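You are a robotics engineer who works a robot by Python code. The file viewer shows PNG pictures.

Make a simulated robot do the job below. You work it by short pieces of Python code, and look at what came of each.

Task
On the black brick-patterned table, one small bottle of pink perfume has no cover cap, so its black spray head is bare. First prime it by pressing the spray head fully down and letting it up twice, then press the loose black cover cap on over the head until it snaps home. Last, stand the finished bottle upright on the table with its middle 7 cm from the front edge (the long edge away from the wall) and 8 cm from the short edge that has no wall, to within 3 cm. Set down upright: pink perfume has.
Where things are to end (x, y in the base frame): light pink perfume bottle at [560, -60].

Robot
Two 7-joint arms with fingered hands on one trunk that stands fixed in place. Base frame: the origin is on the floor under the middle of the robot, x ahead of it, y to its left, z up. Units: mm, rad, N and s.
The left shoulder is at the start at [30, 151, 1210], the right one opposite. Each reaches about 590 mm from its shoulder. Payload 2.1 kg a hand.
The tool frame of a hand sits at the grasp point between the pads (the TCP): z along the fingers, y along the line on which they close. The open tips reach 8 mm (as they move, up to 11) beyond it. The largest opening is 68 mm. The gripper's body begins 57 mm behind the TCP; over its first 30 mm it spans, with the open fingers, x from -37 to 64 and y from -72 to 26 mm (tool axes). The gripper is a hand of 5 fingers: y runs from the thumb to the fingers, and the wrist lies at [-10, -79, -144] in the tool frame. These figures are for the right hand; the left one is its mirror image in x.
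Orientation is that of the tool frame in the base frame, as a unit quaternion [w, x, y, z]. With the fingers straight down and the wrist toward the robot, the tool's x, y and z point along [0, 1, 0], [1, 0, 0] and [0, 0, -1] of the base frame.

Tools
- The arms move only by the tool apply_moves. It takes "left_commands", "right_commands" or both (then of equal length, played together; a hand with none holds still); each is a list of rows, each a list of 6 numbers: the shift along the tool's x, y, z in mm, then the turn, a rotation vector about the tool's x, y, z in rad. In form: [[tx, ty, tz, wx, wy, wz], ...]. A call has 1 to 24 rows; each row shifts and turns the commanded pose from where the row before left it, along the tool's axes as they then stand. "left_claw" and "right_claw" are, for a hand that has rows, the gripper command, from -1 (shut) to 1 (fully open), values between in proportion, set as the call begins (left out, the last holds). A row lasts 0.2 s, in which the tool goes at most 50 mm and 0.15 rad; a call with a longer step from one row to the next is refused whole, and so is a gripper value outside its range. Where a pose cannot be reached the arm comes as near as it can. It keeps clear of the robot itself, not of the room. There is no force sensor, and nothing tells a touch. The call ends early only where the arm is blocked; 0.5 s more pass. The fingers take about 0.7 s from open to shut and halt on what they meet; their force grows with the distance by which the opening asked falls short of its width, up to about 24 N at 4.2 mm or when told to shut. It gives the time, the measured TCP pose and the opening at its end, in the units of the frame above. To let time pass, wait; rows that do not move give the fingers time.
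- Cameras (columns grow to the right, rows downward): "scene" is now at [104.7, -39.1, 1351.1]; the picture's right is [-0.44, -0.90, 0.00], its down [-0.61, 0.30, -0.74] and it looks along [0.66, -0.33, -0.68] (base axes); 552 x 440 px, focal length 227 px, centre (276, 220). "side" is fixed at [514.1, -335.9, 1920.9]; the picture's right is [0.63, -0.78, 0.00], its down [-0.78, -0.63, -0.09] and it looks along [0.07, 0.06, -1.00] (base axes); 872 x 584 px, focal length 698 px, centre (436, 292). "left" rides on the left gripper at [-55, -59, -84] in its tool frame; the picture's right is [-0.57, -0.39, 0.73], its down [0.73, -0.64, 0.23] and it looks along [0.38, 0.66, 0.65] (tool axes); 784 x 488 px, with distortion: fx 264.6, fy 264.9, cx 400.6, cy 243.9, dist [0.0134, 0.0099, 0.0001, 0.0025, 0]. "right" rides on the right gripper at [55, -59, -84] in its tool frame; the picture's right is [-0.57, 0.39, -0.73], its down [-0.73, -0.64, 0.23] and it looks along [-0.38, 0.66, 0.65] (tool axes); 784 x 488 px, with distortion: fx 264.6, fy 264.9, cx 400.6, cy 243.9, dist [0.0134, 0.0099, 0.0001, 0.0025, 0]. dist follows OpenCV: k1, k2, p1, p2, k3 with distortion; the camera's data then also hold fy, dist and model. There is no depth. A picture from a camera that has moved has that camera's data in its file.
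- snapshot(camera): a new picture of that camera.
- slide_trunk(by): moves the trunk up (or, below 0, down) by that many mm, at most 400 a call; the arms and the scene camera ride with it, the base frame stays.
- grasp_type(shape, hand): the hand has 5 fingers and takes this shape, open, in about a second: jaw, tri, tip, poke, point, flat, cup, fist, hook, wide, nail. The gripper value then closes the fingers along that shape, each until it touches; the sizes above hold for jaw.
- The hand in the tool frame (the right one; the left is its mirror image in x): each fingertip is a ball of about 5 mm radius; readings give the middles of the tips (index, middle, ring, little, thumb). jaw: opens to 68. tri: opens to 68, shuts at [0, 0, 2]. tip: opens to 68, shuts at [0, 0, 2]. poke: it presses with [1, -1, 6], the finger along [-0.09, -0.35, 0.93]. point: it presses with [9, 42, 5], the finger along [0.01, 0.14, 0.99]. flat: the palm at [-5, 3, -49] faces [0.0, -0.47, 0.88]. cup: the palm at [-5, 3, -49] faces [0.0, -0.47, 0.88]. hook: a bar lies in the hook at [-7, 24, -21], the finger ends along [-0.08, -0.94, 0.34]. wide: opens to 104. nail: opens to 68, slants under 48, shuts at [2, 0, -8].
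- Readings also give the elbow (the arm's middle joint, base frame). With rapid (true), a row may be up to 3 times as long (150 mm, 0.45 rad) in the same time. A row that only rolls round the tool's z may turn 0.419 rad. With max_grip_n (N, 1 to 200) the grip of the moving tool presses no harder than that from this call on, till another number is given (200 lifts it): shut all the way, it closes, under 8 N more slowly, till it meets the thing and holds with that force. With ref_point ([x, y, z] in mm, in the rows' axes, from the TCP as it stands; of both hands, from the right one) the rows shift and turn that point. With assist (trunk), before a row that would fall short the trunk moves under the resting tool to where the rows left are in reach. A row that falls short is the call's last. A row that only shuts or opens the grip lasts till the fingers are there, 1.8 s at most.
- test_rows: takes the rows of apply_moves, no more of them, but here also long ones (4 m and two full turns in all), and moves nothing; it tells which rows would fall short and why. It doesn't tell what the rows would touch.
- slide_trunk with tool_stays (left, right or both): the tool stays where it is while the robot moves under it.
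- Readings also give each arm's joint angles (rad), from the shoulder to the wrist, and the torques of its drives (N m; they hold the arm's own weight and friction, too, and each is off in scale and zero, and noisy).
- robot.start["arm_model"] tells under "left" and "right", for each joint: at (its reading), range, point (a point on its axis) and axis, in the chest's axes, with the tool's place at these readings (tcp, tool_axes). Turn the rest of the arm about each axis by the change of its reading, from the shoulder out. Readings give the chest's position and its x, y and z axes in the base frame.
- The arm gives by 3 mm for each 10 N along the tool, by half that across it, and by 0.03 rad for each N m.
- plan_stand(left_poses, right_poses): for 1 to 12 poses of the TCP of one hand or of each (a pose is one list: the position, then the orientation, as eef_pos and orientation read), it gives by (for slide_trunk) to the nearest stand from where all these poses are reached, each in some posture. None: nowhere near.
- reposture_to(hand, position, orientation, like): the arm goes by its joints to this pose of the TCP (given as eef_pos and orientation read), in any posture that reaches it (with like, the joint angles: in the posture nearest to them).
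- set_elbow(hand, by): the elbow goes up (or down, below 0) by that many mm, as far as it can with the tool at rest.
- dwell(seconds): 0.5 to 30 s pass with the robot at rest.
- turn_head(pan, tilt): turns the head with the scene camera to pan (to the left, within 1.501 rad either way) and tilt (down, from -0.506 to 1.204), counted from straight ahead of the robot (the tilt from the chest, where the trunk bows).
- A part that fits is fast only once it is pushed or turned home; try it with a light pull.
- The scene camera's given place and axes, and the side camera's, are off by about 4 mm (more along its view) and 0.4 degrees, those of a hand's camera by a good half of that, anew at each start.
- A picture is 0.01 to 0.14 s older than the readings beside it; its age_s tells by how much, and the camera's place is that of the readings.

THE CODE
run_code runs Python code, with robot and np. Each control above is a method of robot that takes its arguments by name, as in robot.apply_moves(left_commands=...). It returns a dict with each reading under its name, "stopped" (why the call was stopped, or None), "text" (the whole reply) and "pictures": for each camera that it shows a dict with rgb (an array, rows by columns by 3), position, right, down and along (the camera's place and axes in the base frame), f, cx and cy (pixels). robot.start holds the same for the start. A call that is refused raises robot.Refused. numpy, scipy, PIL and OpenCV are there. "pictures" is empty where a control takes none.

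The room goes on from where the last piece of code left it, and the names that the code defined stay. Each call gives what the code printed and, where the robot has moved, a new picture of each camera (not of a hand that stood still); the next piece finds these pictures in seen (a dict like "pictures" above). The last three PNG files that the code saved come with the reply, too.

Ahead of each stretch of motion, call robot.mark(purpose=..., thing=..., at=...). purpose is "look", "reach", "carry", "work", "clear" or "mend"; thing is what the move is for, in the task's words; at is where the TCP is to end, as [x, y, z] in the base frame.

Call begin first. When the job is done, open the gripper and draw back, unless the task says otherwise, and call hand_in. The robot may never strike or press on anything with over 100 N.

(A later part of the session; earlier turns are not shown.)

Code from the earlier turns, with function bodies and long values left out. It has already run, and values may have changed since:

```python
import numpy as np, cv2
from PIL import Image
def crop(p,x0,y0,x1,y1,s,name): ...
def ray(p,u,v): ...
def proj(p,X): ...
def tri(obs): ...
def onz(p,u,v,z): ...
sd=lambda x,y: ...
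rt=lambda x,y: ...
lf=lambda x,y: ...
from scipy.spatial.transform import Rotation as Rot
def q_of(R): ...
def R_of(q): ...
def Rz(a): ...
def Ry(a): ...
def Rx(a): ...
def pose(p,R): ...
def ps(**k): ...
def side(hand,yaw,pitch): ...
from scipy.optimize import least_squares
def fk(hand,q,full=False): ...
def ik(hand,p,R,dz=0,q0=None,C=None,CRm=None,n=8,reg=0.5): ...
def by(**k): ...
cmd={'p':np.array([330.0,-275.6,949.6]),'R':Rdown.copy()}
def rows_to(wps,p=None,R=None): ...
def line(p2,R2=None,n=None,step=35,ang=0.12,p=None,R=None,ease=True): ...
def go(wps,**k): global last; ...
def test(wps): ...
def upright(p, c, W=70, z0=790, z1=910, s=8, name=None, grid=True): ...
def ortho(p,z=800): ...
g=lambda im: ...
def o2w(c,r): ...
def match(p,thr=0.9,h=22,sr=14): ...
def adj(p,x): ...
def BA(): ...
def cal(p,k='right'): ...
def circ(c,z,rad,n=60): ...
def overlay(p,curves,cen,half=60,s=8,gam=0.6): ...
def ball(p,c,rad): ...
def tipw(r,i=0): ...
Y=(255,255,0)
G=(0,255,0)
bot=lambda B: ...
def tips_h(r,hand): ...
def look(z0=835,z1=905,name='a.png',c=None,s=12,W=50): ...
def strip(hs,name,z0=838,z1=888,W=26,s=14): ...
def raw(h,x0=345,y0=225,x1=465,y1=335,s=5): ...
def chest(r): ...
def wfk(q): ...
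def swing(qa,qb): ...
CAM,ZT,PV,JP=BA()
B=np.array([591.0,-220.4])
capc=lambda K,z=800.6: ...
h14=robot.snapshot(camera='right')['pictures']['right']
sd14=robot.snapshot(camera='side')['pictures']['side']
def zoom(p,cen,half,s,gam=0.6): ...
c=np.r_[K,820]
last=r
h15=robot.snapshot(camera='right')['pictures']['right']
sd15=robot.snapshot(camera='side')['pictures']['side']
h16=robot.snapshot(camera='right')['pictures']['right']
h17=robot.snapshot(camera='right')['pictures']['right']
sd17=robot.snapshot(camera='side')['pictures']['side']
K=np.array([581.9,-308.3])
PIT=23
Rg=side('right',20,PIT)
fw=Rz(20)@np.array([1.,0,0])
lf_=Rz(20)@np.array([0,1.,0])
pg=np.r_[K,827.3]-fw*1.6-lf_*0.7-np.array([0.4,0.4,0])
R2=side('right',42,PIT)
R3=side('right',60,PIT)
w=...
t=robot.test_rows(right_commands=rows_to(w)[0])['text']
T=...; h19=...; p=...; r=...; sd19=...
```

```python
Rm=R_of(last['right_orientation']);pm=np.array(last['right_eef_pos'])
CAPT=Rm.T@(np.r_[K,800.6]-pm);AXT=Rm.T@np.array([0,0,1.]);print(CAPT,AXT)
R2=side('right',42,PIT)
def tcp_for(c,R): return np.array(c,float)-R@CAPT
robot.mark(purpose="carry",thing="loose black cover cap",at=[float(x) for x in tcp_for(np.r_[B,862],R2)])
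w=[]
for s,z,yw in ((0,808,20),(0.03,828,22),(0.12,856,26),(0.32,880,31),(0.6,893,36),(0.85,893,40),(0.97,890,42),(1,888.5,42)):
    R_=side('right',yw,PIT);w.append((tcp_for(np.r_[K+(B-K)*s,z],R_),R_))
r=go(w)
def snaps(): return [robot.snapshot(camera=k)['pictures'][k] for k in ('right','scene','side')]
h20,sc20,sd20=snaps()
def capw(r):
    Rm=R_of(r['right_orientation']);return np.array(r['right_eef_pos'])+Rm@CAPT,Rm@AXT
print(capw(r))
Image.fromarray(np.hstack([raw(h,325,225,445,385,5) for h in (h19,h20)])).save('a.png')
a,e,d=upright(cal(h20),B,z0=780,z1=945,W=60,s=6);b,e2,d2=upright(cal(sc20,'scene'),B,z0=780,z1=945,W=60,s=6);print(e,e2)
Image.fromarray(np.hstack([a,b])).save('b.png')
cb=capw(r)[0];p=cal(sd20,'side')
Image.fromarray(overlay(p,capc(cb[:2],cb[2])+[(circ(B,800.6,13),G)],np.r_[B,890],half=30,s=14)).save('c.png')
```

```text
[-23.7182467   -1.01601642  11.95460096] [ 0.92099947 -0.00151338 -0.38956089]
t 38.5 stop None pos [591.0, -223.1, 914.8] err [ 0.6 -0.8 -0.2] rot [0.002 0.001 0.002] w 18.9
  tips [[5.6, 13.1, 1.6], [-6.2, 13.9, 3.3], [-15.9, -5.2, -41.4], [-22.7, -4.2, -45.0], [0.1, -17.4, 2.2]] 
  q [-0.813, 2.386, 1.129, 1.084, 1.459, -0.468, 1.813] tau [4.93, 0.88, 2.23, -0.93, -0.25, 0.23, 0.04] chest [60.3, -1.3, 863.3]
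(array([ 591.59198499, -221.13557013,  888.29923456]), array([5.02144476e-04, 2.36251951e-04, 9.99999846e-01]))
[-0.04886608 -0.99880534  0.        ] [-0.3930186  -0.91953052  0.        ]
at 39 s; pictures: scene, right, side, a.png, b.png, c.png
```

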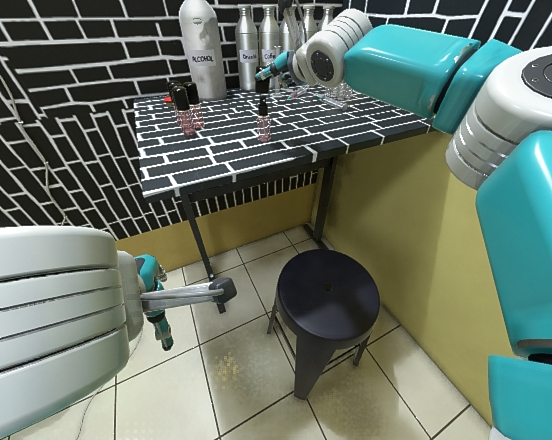

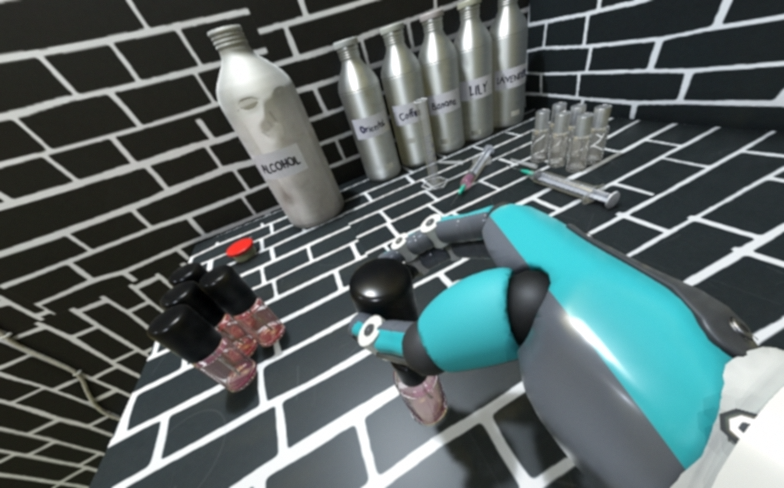

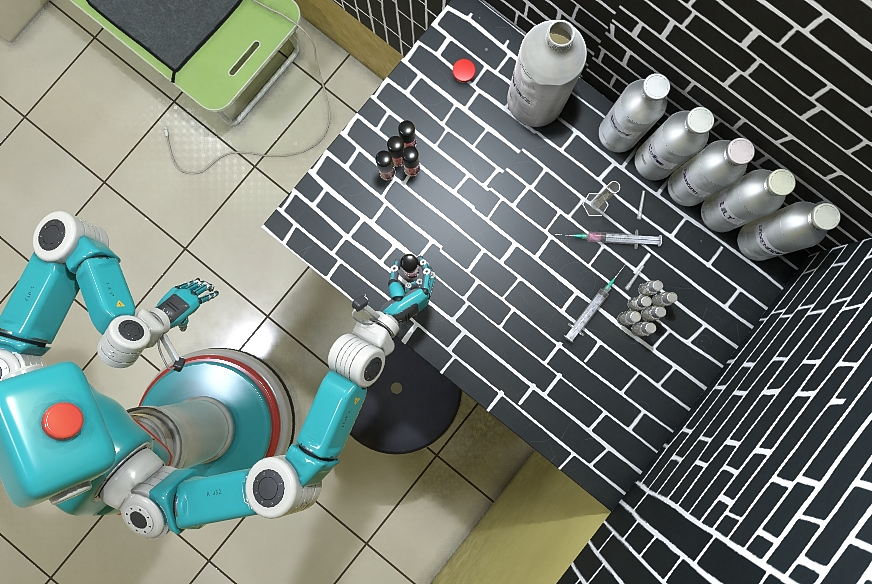

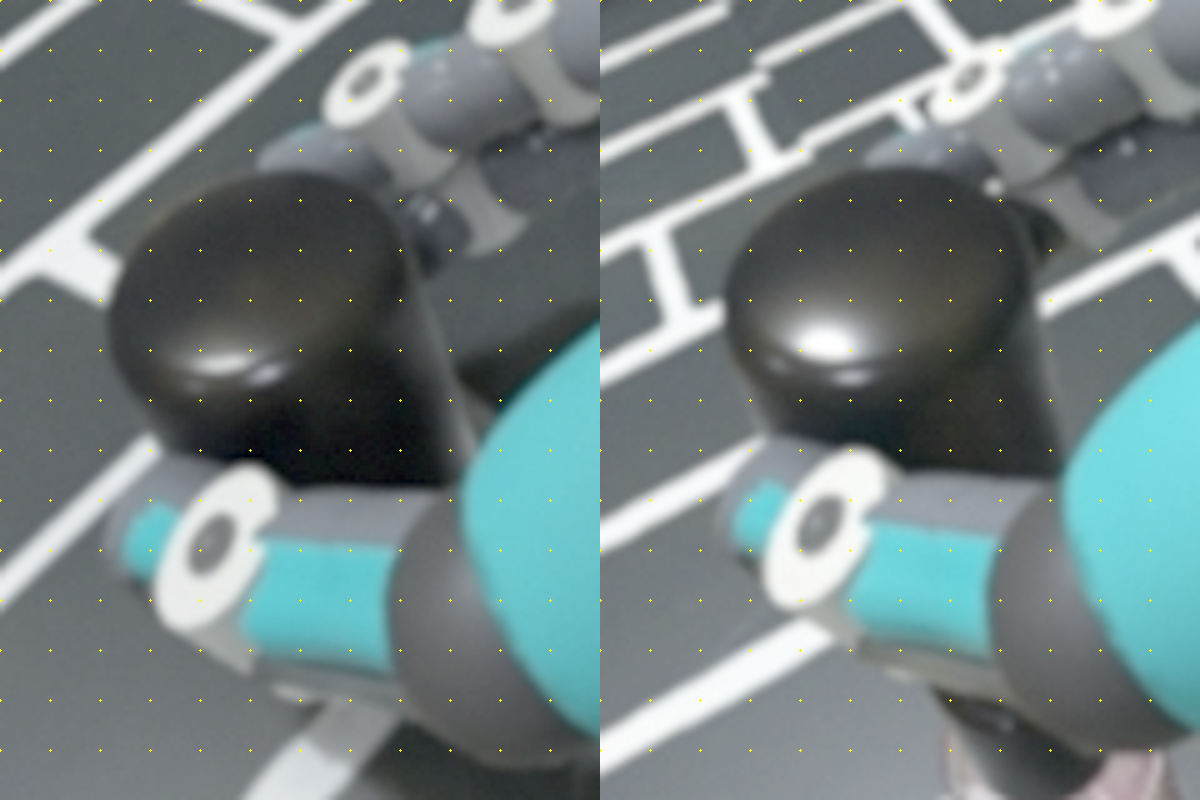

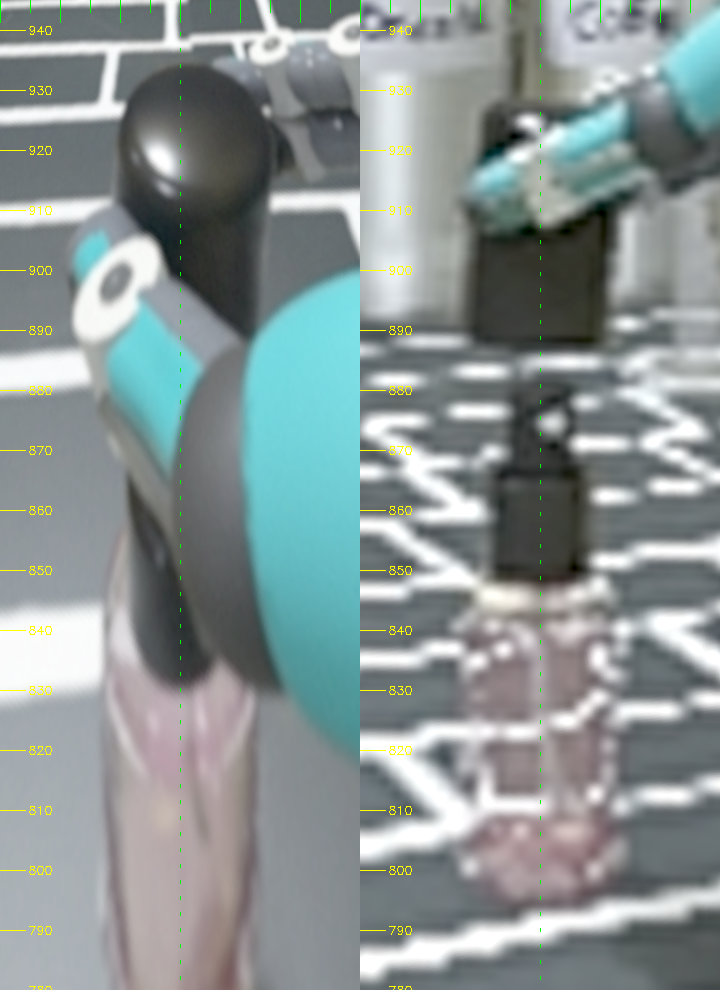

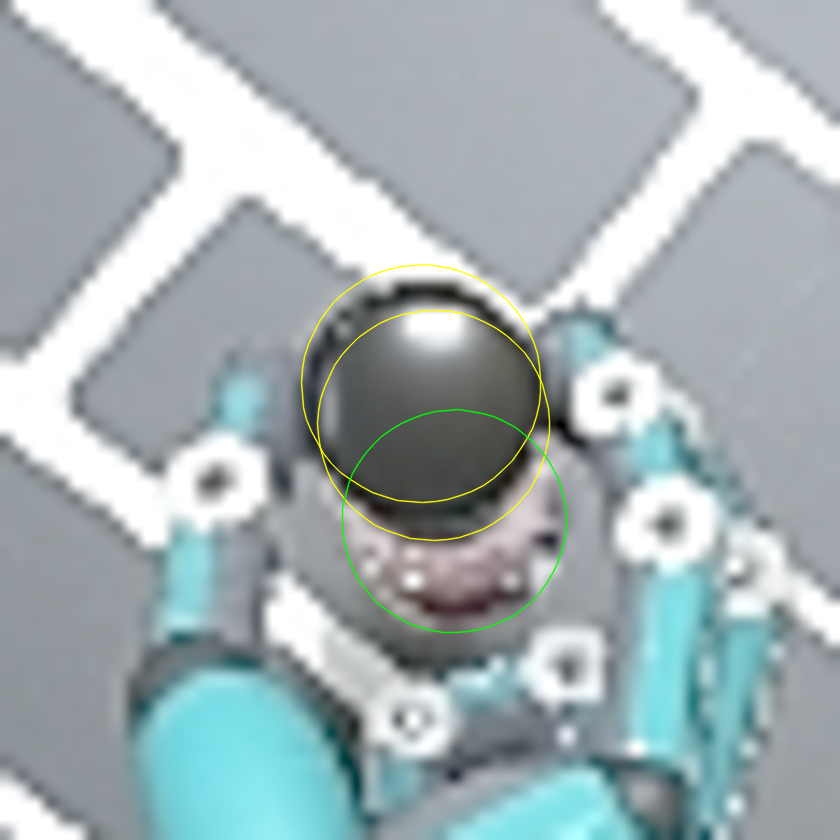

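```python
from scipy.spatial import ConvexHull
from scipy.ndimage import map_coordinates, gaussian_filter
PROF=[(0,12.4),(33.8,12.4),(35.3,12.1),(36.6,11.2),(37.7,9.2),(38.5,6),(39,0.1)]
def cappts(x,prof=None):
    R=Rot.from_rotvec([-x[4],x[3],0]).as_matrix()   # x[3],x[4]: lean of top toward +x,+y
    return np.vstack([circ([0,0],h,r_,90) for h,r_ in (prof or PROF)])@R.T+x[:3]
def sil(p,x,prof=None):
    uv=proj(p,cappts(x,prof));return uv[ConvexHull(uv).vertices]
def show(p,xs,cen,half,s,extra=()):
    u,v=proj(p,cen)[0];x0,y0=int(u-half),int(v-half)
    im=np.array(Image.fromarray(p['rgb']).crop((x0,y0,x0+2*half,y0+2*half)).resize((2*half*s,2*half*s),Image.BICUBIC))
    im=(255*(im/255.)**0.55).astype(np.uint8).copy()
    for x,col in zip(xs,(Y,G,(255,0,255))):
        uv=(sil(p,np.array(x))-[x0,y0])*s-0.5;cv2.polylines(im,[np.round(uv).astype(np.int32)],True,col,1,cv2.LINE_AA)
    for q in extra: cv2.circle(im,tuple(np.round((q-[x0,y0])*s-.5).astype(int).tolist()),2,(255,0,0),-1)
    return im
def loc(h,kind='right'):
    # camera placed by the brick junctions, with the reading as prior
    p=cal(h,kind);m=match(h,0.88);ids=list(m)
    if len(ids)<3: return p
    X=np.c_[JP[ids],np.full(len(ids),ZT)];U=np.array([m[i] for i in ids])
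    s=least_squares(lambda x:np.r_[((proj(adj(p,x),X)-U)/0.35).ravel(),x/np.array([.7,.7,.7,.0015,.0015,.0015])],np.zeros(6),loss='soft_l1',x_scale=[1,1,1,.002,.002,.002])
    print(kind,len(ids),s.x.round(4));return adj(p,s.x)
L19=loc(h19);L20=loc(h20);S20=loc(sc20,'scene');D20=cal(sd20,'side')
x0=np.r_[K,800.6,0,0]
xa=np.array([592.8,-221.4,888.3,np.radians(-5),np.radians(-2)]);xb=np.r_[capw(r)[0],0,0]
Image.fromarray(np.hstack([show(L19,[x0],x0[:3]+[0,0,22],55,6),show(L20,[xa,xb],xa[:3]+[0,0,22],55,6)])).save('a.png')
Image.fromarray(np.hstack([show(S20,[xa,xb],xa[:3]+[0,0,18],16,20),show(D20,[xa,xb],xa[:3]+[0,0,22],16,20)])).save('b.png')
```

```text
right 18 [-5.080e-01 -2.927e-01 -7.579e-01  1.000e-04 -0.000e+00  1.900e-03]
right 12 [-5.065e-01 -1.452e-01 -7.830e-02  1.400e-03  2.000e-04 -6.000e-04]
scene 27 [ 9.200e-03  1.113e-01 -1.800e-01  2.000e-04  1.000e-04  2.000e-04]
at 39 s; pictures: a.png, b.png
```

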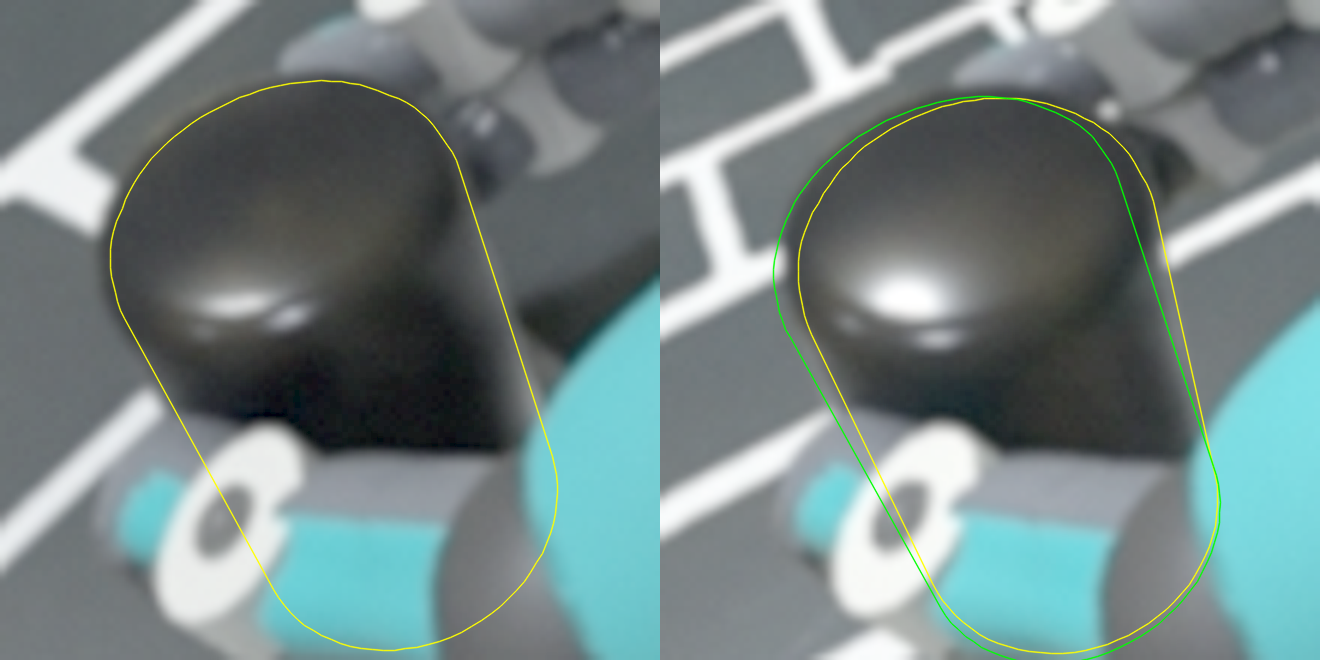

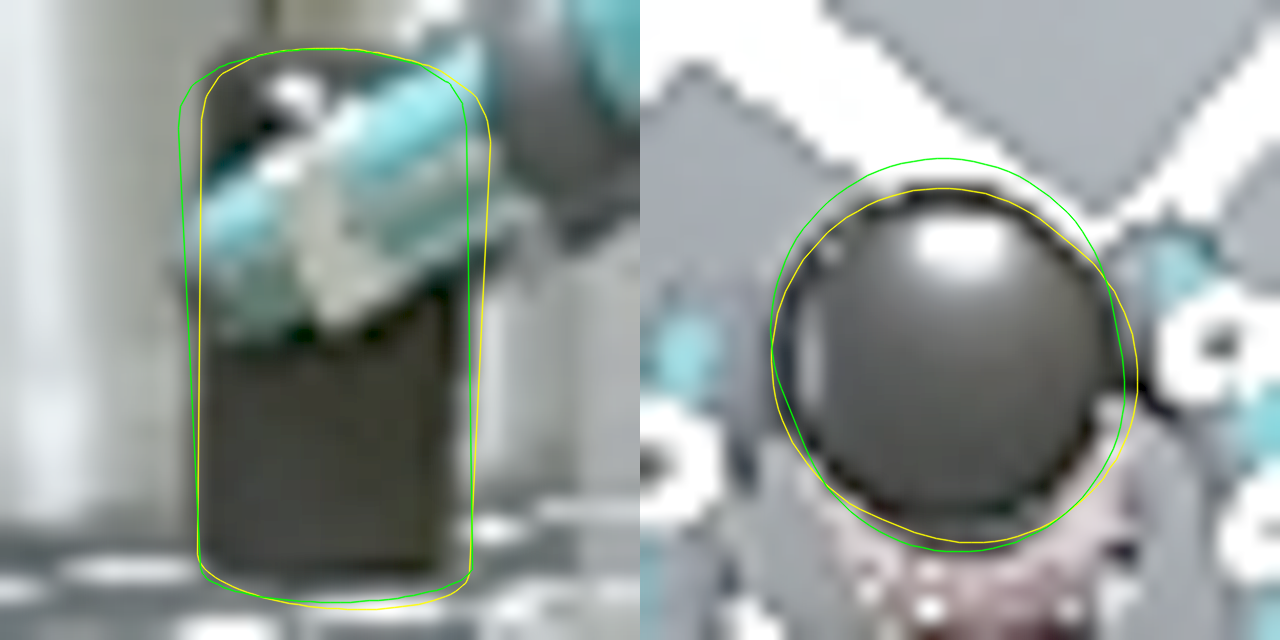

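```python
r=robot.dwell(seconds=1.0);last=r;print(r['right_eef_pos'],r['right_fingertips'],r['right_width'])
h21,sc21,sd21=snaps()
L21=loc(h21);S21=loc(sc21,'scene');D21=cal(sd21,'side')
xa=np.array([593.0,-220.4,889,np.radians(-5),np.radians(-3.7)])
Image.fromarray(np.hstack([show(L20,[xa],xa[:3]+[0,0,22],55,6),show(L21,[xa],xa[:3]+[0,0,22],55,6)])).save('a.png')
Image.fromarray(np.hstack([show(S21,[xa],xa[:3]+[0,0,18],16,20),show(D21,[xa],xa[:3]+[0,0,22],16,20)])).save('b.png')
Image.fromarray(np.hstack([raw(h,325,225,445,385,5) for h in (h20,h21)])).save('c.png')
```

```text
[591.1, -223.3, 914.5] [[5.6, 13.1, 1.6], [-5.5, 14.3, 4.4], [-16.6, -4.8, -43.0], [-23.5, -3.6, -45.7], [-2.5, -17.4, 2.3]] 18.2
right 12 [-4.604e-01 -1.247e-01 -5.650e-02  1.200e-03  3.000e-04 -7.000e-04]
scene 27 [ 0.0466  0.1194 -0.1808  0.0002  0.0002  0.0003]
at 40 s; pictures: scene, side, a.png, b.png, c.png
```

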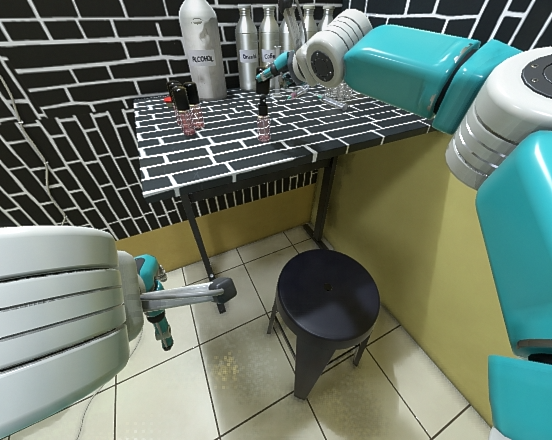

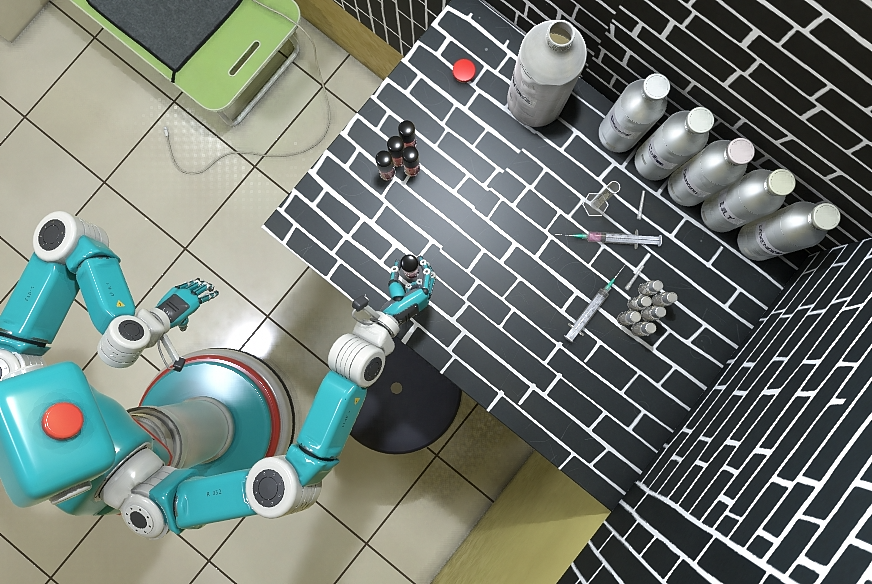

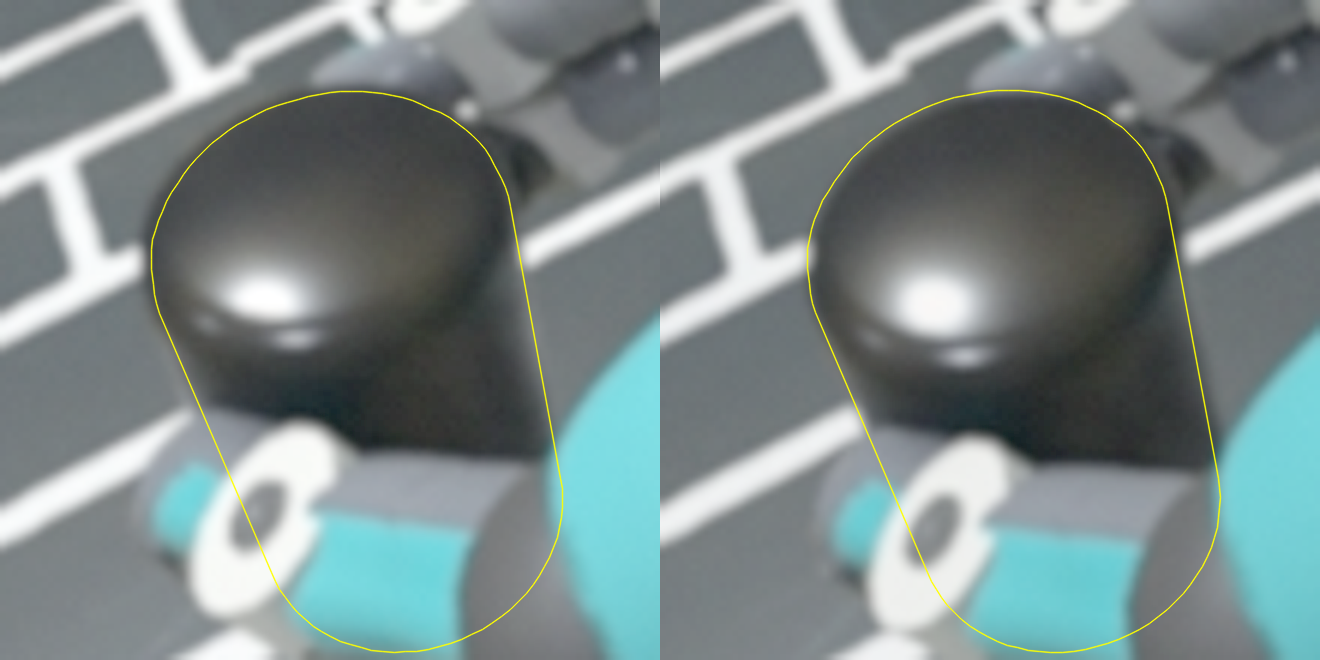

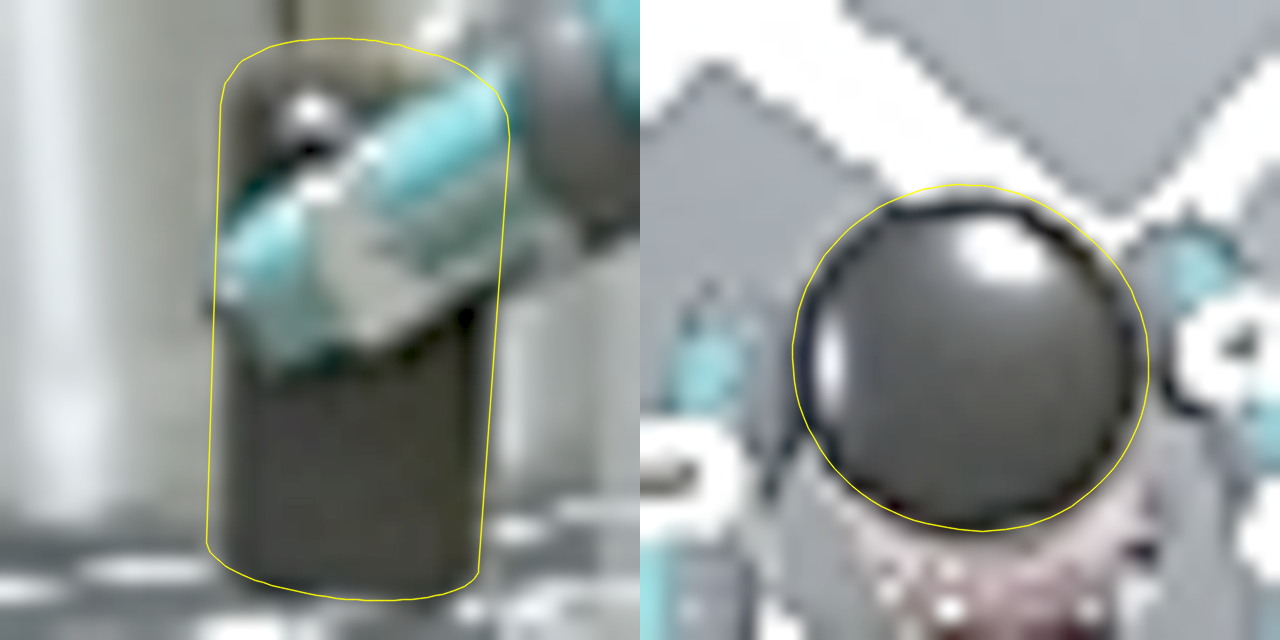

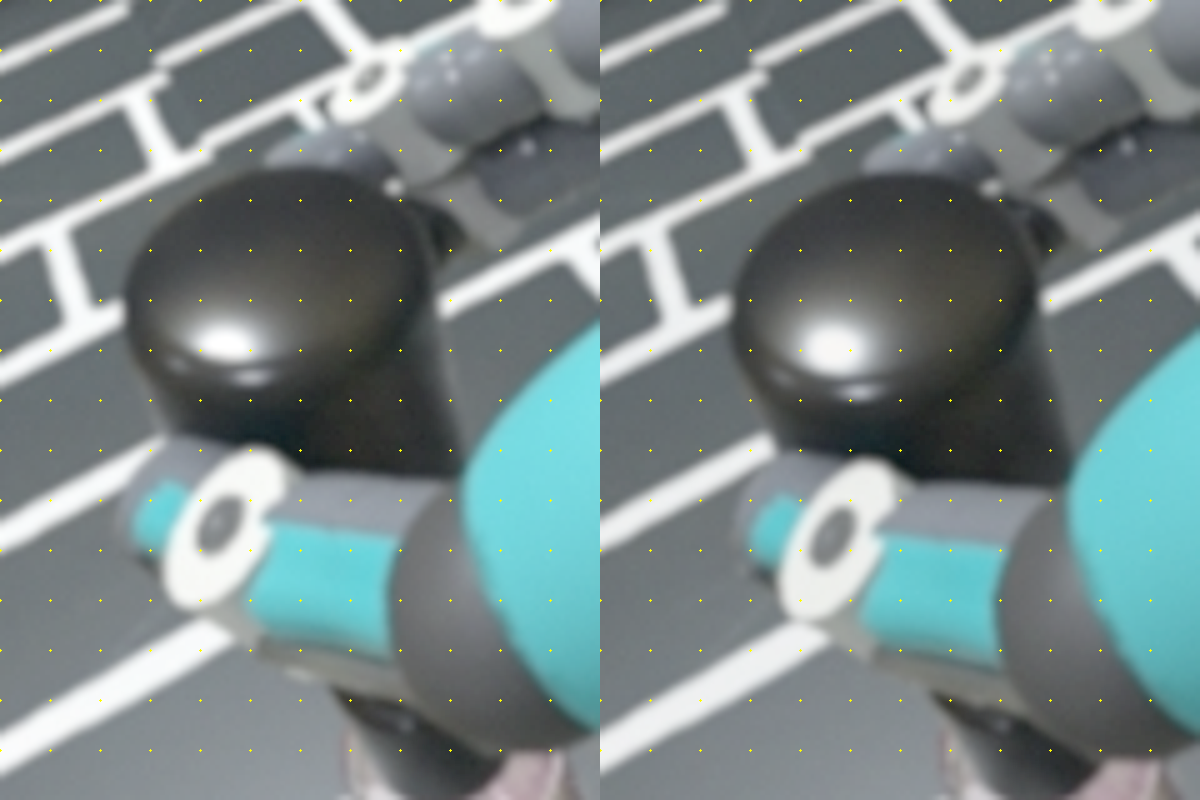

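```python
def setcap(r,mouth,lean):
    global CAPT,AXT
    Rm=R_of(r['right_orientation']);pm=np.array(r['right_eef_pos'])
    ax=np.array([np.tan(np.radians(lean[0])),np.tan(np.radians(lean[1])),1]);ax/=np.linalg.norm(ax)
    CAPT=Rm.T@(np.array(mouth)-pm);AXT=Rm.T@ax
def level(R):
    ax=R@AXT;v=np.cross(ax,[0,0,1.]);return Rot.from_rotvec(v/np.linalg.norm(v)*np.arcsin(np.linalg.norm(v))).as_matrix()@R
setcap(last,[593.5,-221.1,888.0],(-6.2,-2.8))
R4=level(cmd['R']);perr=np.array(last['right_eef_pos'])-cmd['p'];perr[2]=0;perr*=0.7
w=line(tcp_for(np.r_[B,885],R4)-perr,R4,n=2,ease=False)+[(tcp_for(np.r_[B,z],R4)-perr,R4) for z in (880,875,872)]
t=robot.test_rows(right_commands=rows_to(w+[(tcp_for(np.r_[B,838],R4),R4)])[0])['text'];print(t)
def check(z1=930):
    h,s_,d_=snaps();Lh=loc(h);Ls=loc(s_,'scene');Ld=cal(d_,'side')
    m,ax=capw(last);x=np.r_[m,ax[0],ax[1]];print('cap model',m.round(1),np.degrees(ax[:2]).round(1))
    a,e,d=upright(Lh,B,z0=775,z1=z1,W=60,s=6);b,e2,d2=upright(Ls,B,z0=775,z1=z1,W=60,s=6);print(e.round(2),e2.round(2))
    Image.fromarray(np.hstack([a,b])).save('a.png')
    Image.fromarray(np.hstack([show(Lh,[x],m+[0,0,5],80,4),show(Ld,[x],m+[0,0,22],16,20)])).save('b.png')
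    Image.fromarray(show(Ls,[x],np.r_[B,855],36,14)).save('c.png')
    return Lh,Ls,Ld
if t.startswith('every'):
    r=go(w);V22=check()
```

```text
every row is in reach
right fingertips at the last pose, as now bent (base frame): [[604.0, -228.0, 868.0], [601.0, -231.0, 857.0], [555.0, -249.0, 872.0], [550.0, -253.0, 866.0], [581.0, -208.0, 863.0]]
t 41.0 stop None pos [593.2, -220.4, 899.9] err [2.2 0.2 1.2] rot [ 0.004 -0.003  0.   ] w 18.9
  tips [[5.6, 13.1, 1.6], [-6.8, 13.3, 2.5], [-16.3, -3.3, -43.6], [-23.5, -3.6, -45.7], [0.4, -18.0, 1.9]] 
  q [-0.833, 2.436, 1.136, 1.009, 1.573, -0.572, 1.674] tau [5.24, 0.69, 2.28, -1.0, -0.16, 0.28, -0.01] chest [60.4, -1.3, 863.3]
right 13 [-1.0425e+00 -5.2550e-01 -5.4260e-01  2.3000e-03  0.0000e+00  7.0000e-04]
scene 27 [ 1.670e-02  1.413e-01 -1.847e-01  2.000e-04  1.000e-04  1.000e-04]
cap model [ 592.8 -219.4  873.2] [-0.2 -0.3]
[-0.16 -0.99  0.  ] [-0.39 -0.92  0.  ]
at 41 s; pictures: scene, right, side, a.png, b.png, c.png
```

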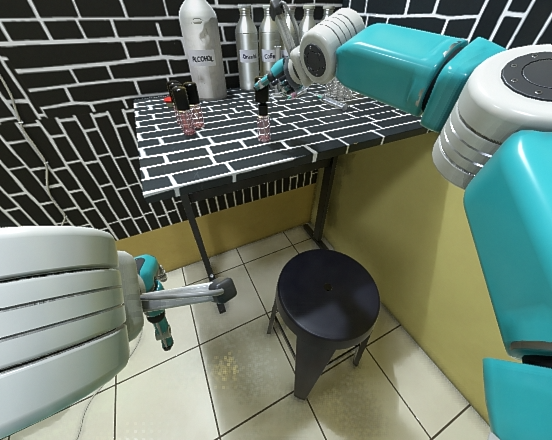

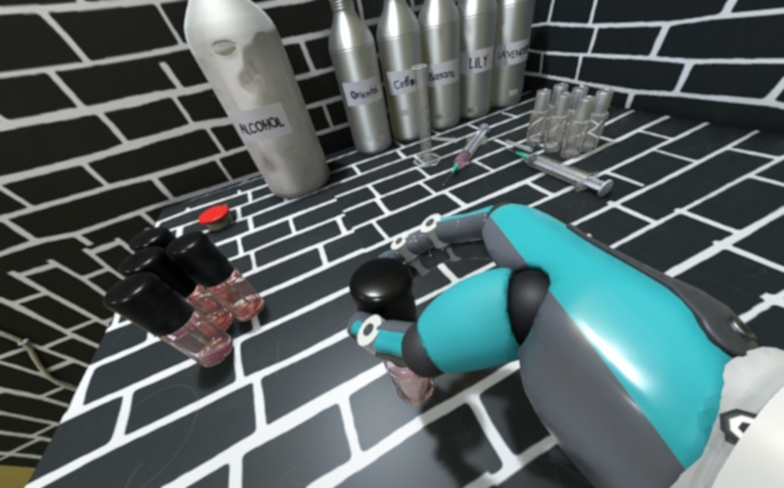

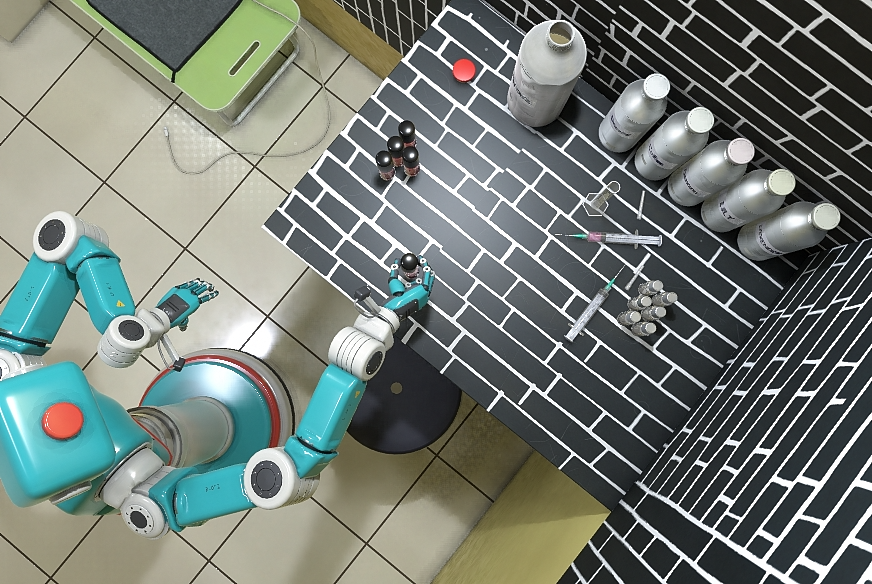

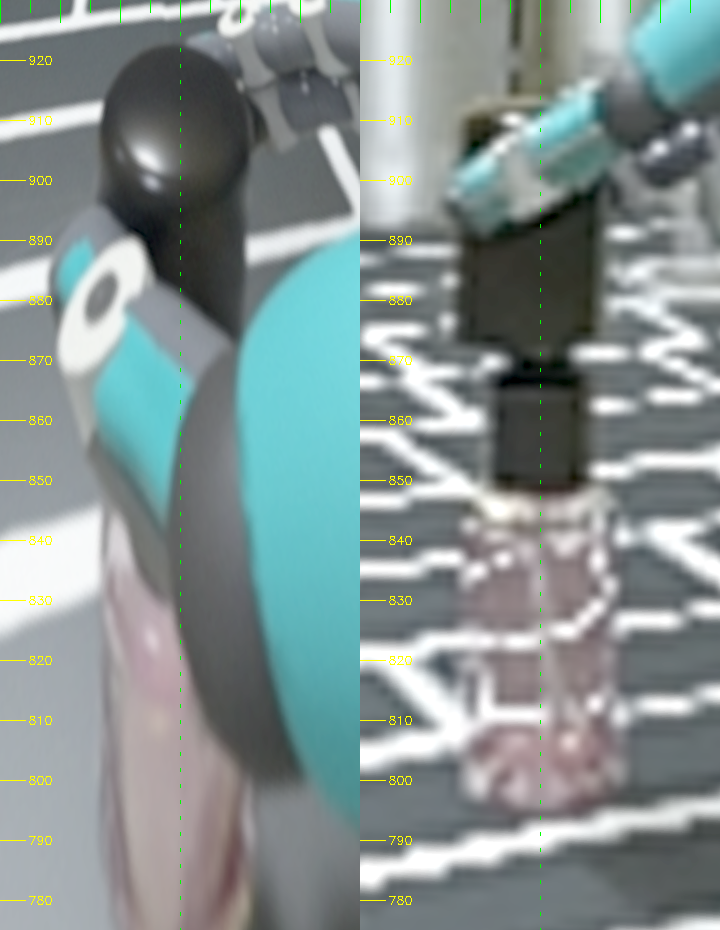

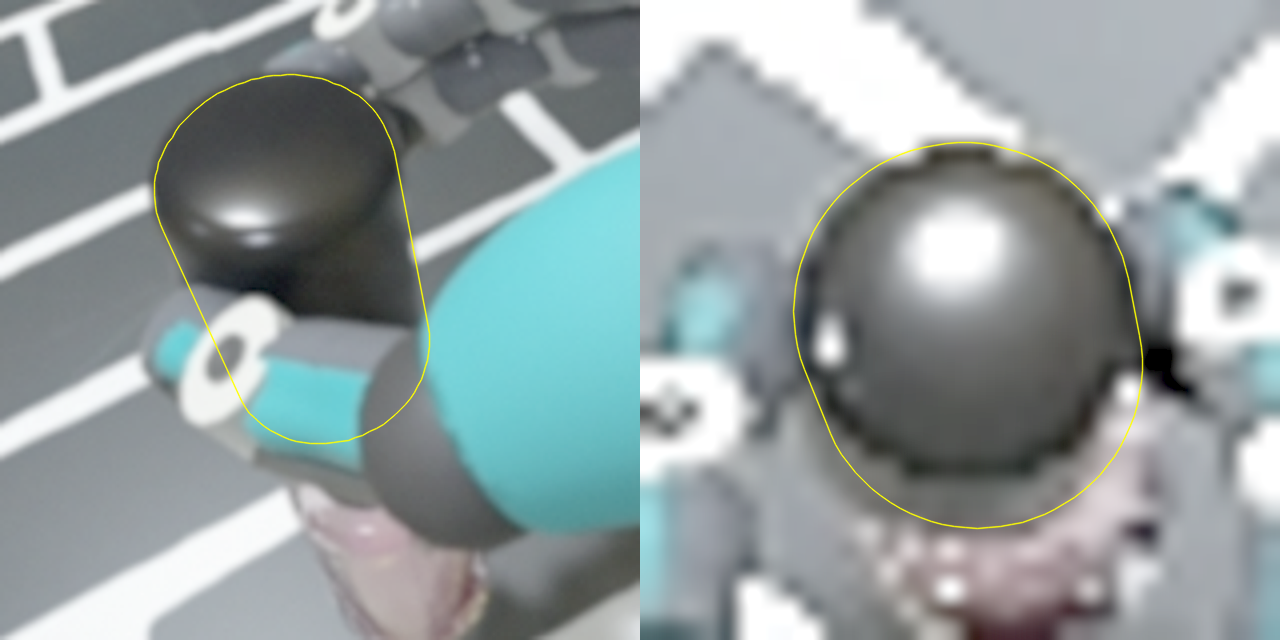

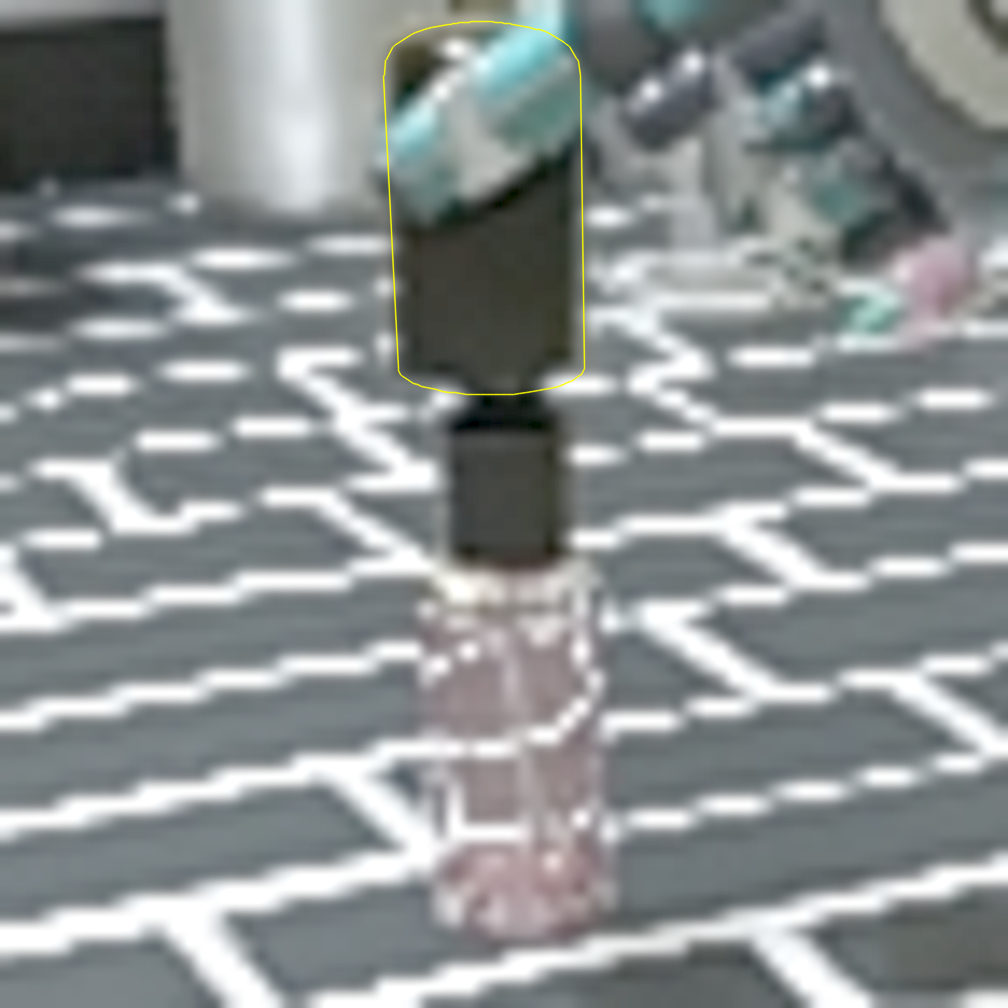

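```python
p0=cmd['p']+[-1.9,-1.0,0]
r=go([(p0+[0,0,-1.5],R4),(p0+[0,0,-4],R4),(p0+[0,0,-7],R4),(p0+[0,0,-10],R4),(p0+[0,0,-14],R4)]);V23=check()
```

```text
t 42.5 stop None pos [588.6, -221.2, 889.1] err [-0.5  0.4  4.4] rot [ 0.002 -0.005  0.001] w 19.3
  tips [[5.6, 13.1, 1.6], [-5.2, 15.0, 3.5], [-16.3, -3.3, -43.6], [-23.5, -3.6, -45.7], [3.9, -17.1, 2.3]] 
  q [-0.84, 2.409, 1.108, 1.061, 1.527, -0.536, 1.731] tau [-0.58, 1.04, -0.86, 0.08, -0.13, -1.3, -0.16] chest [57.8, 0.1, 862.7]
right 17 [-6.1050e-01 -1.0923e+00  1.7540e-01  7.0000e-04  9.0000e-04  3.0000e-04]
scene 27 [ 8.600e-03  3.960e-02 -1.113e-01  2.000e-04  1.000e-04  2.000e-04]
cap model [ 588.2 -220.2  862.4] [-0.3 -0.1]
[-0.13 -0.99  0.  ] [-0.39 -0.92  0.  ]
at 42 s; pictures: scene, right, side, a.png, b.png, c.png
```

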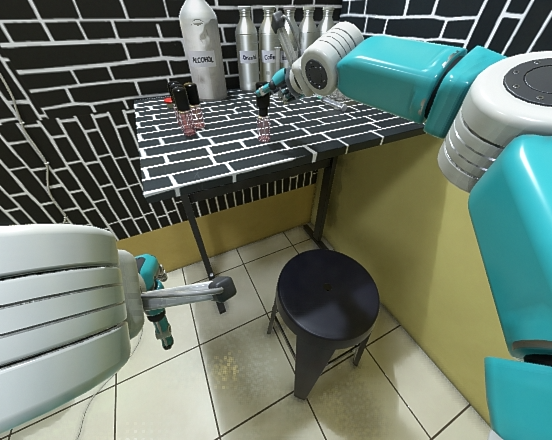

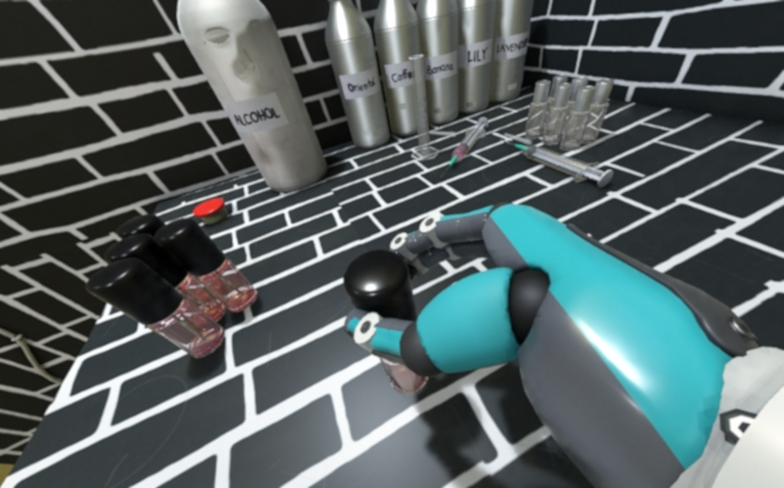

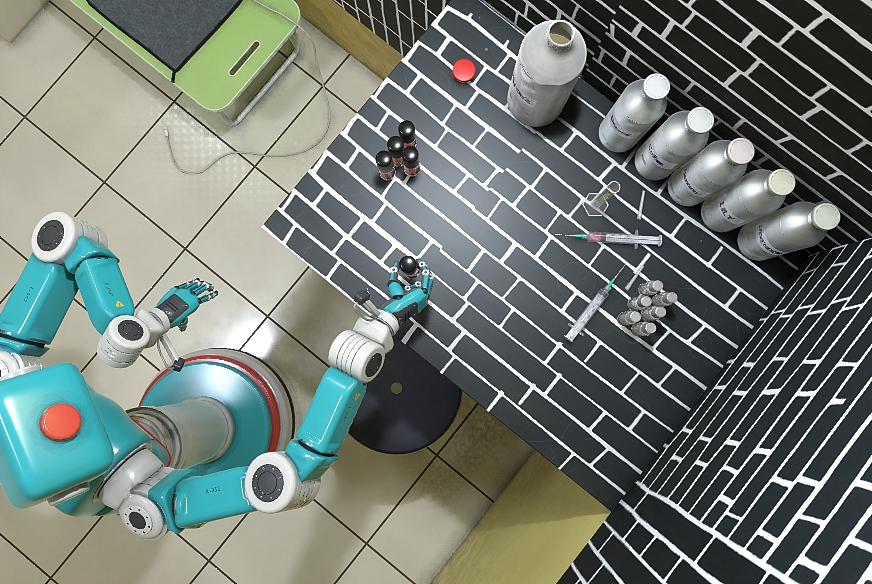

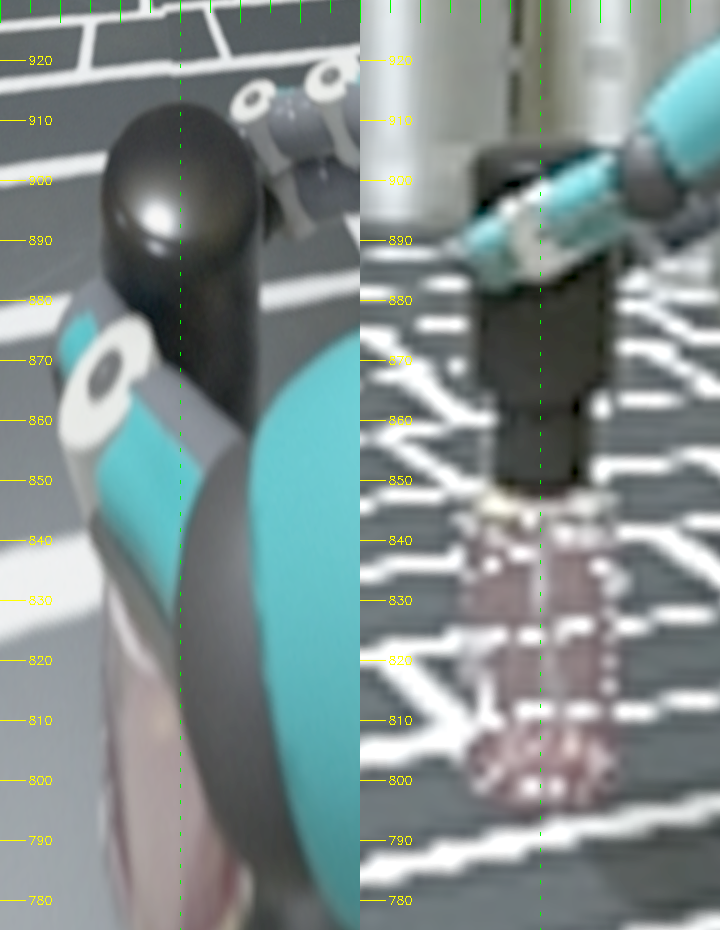

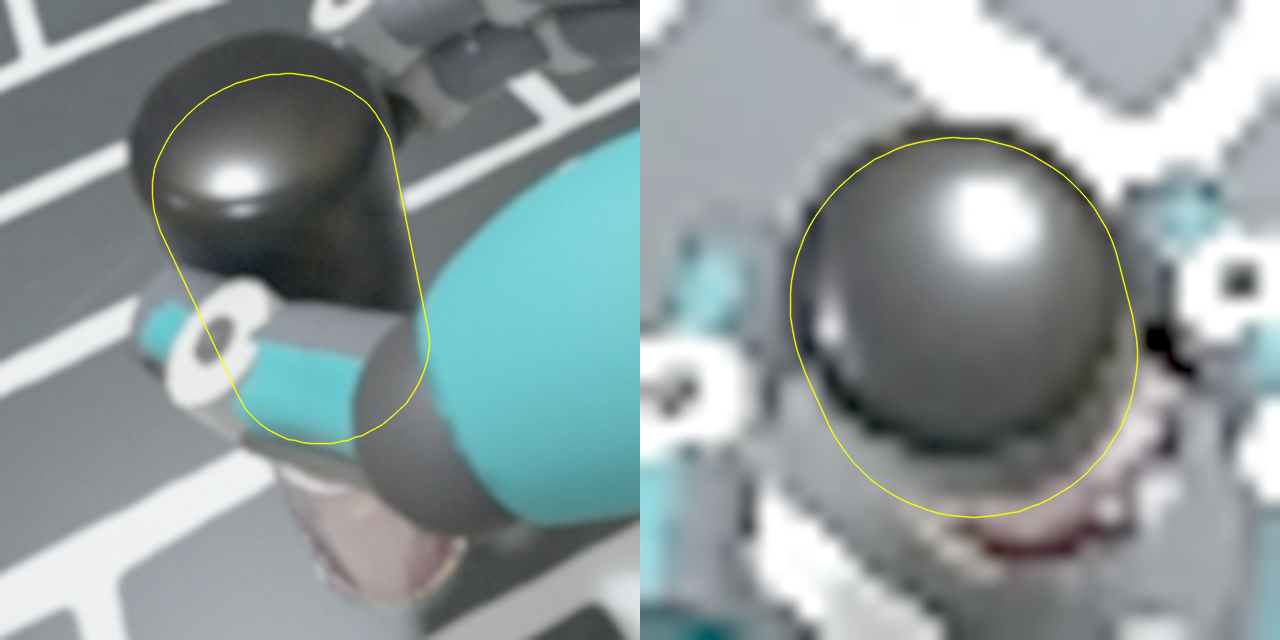

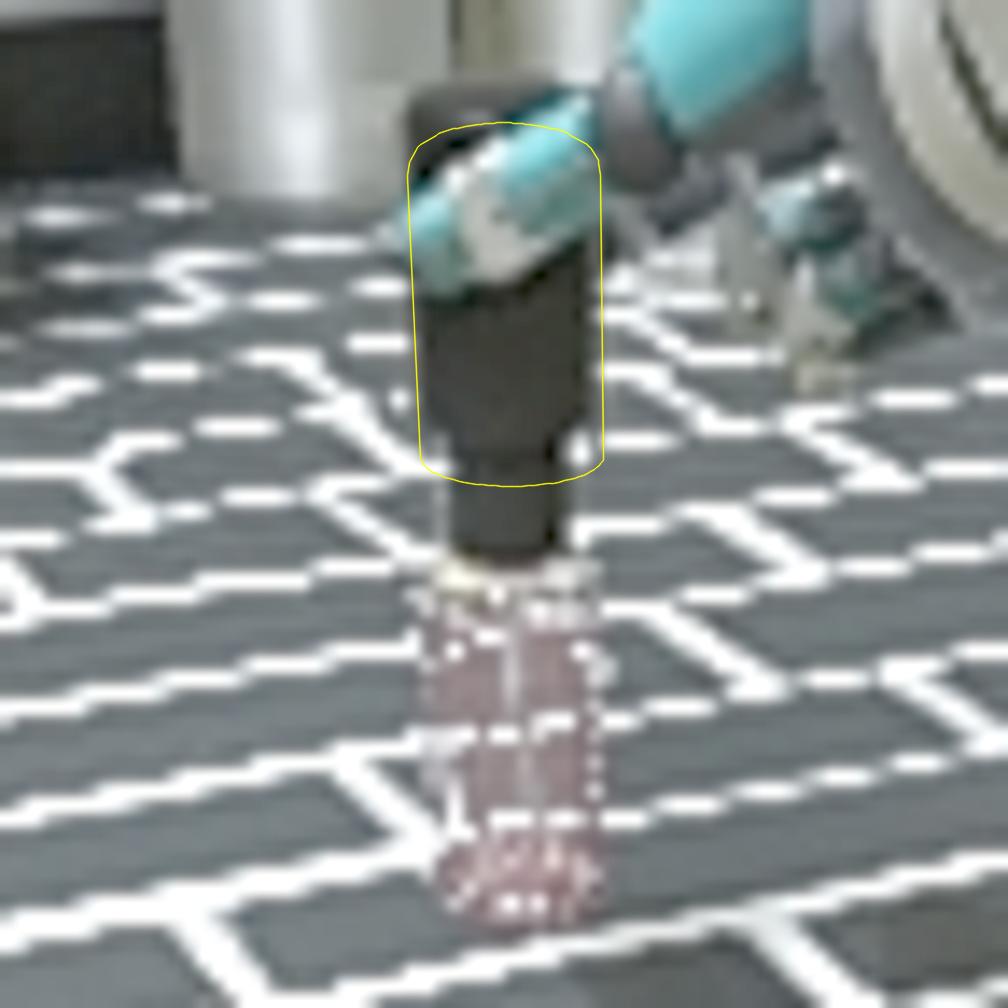

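```python
def fixed(p,x0,y0,w,h,s,curves=(),gam=0.6):
    im=np.array(Image.fromarray(p['rgb']).crop((x0,y0,x0+w,y0+h)).resize((w*s,h*s),Image.BICUBIC));im=(255*(im/255.)**gam).astype(np.uint8).copy()
    for cv,col in curves: cv2.polylines(im,[np.round((proj(p,cv)-[x0,y0])*s-.5).astype(np.int32)],False,col,1,cv2.LINE_AA)
    return im
cv=[(circ(B,800.6,13),G),(circ(B,843,13),(0,255,255)),(circ(B,867,8.6),Y),(circ(B,901,12.4),(255,0,255))]
Image.fromarray(np.hstack([fixed(p,394,251,30,34,15,cv) for p in (cal(sd19,'side'),V22[2],V23[2])])).save('a.png')
cv=[(circ(B,800.6,13),G),(circ(B,843,13),(0,255,255)),(circ(B,867,8.6),Y),(circ(B,849,8.6),Y)]
Image.fromarray(np.hstack([fixed(p,360,330,90,90,7,cv) for p in (V22[0],V23[0])])).save('b.png')
Image.fromarray(np.hstack([upright(p,B,z0=835,z1=915,W=40,s=12)[0] for p in (S21,V22[1],V23[1])])).save('c.png')
```

```text
at 42 s; pictures: a.png, b.png, c.png
```

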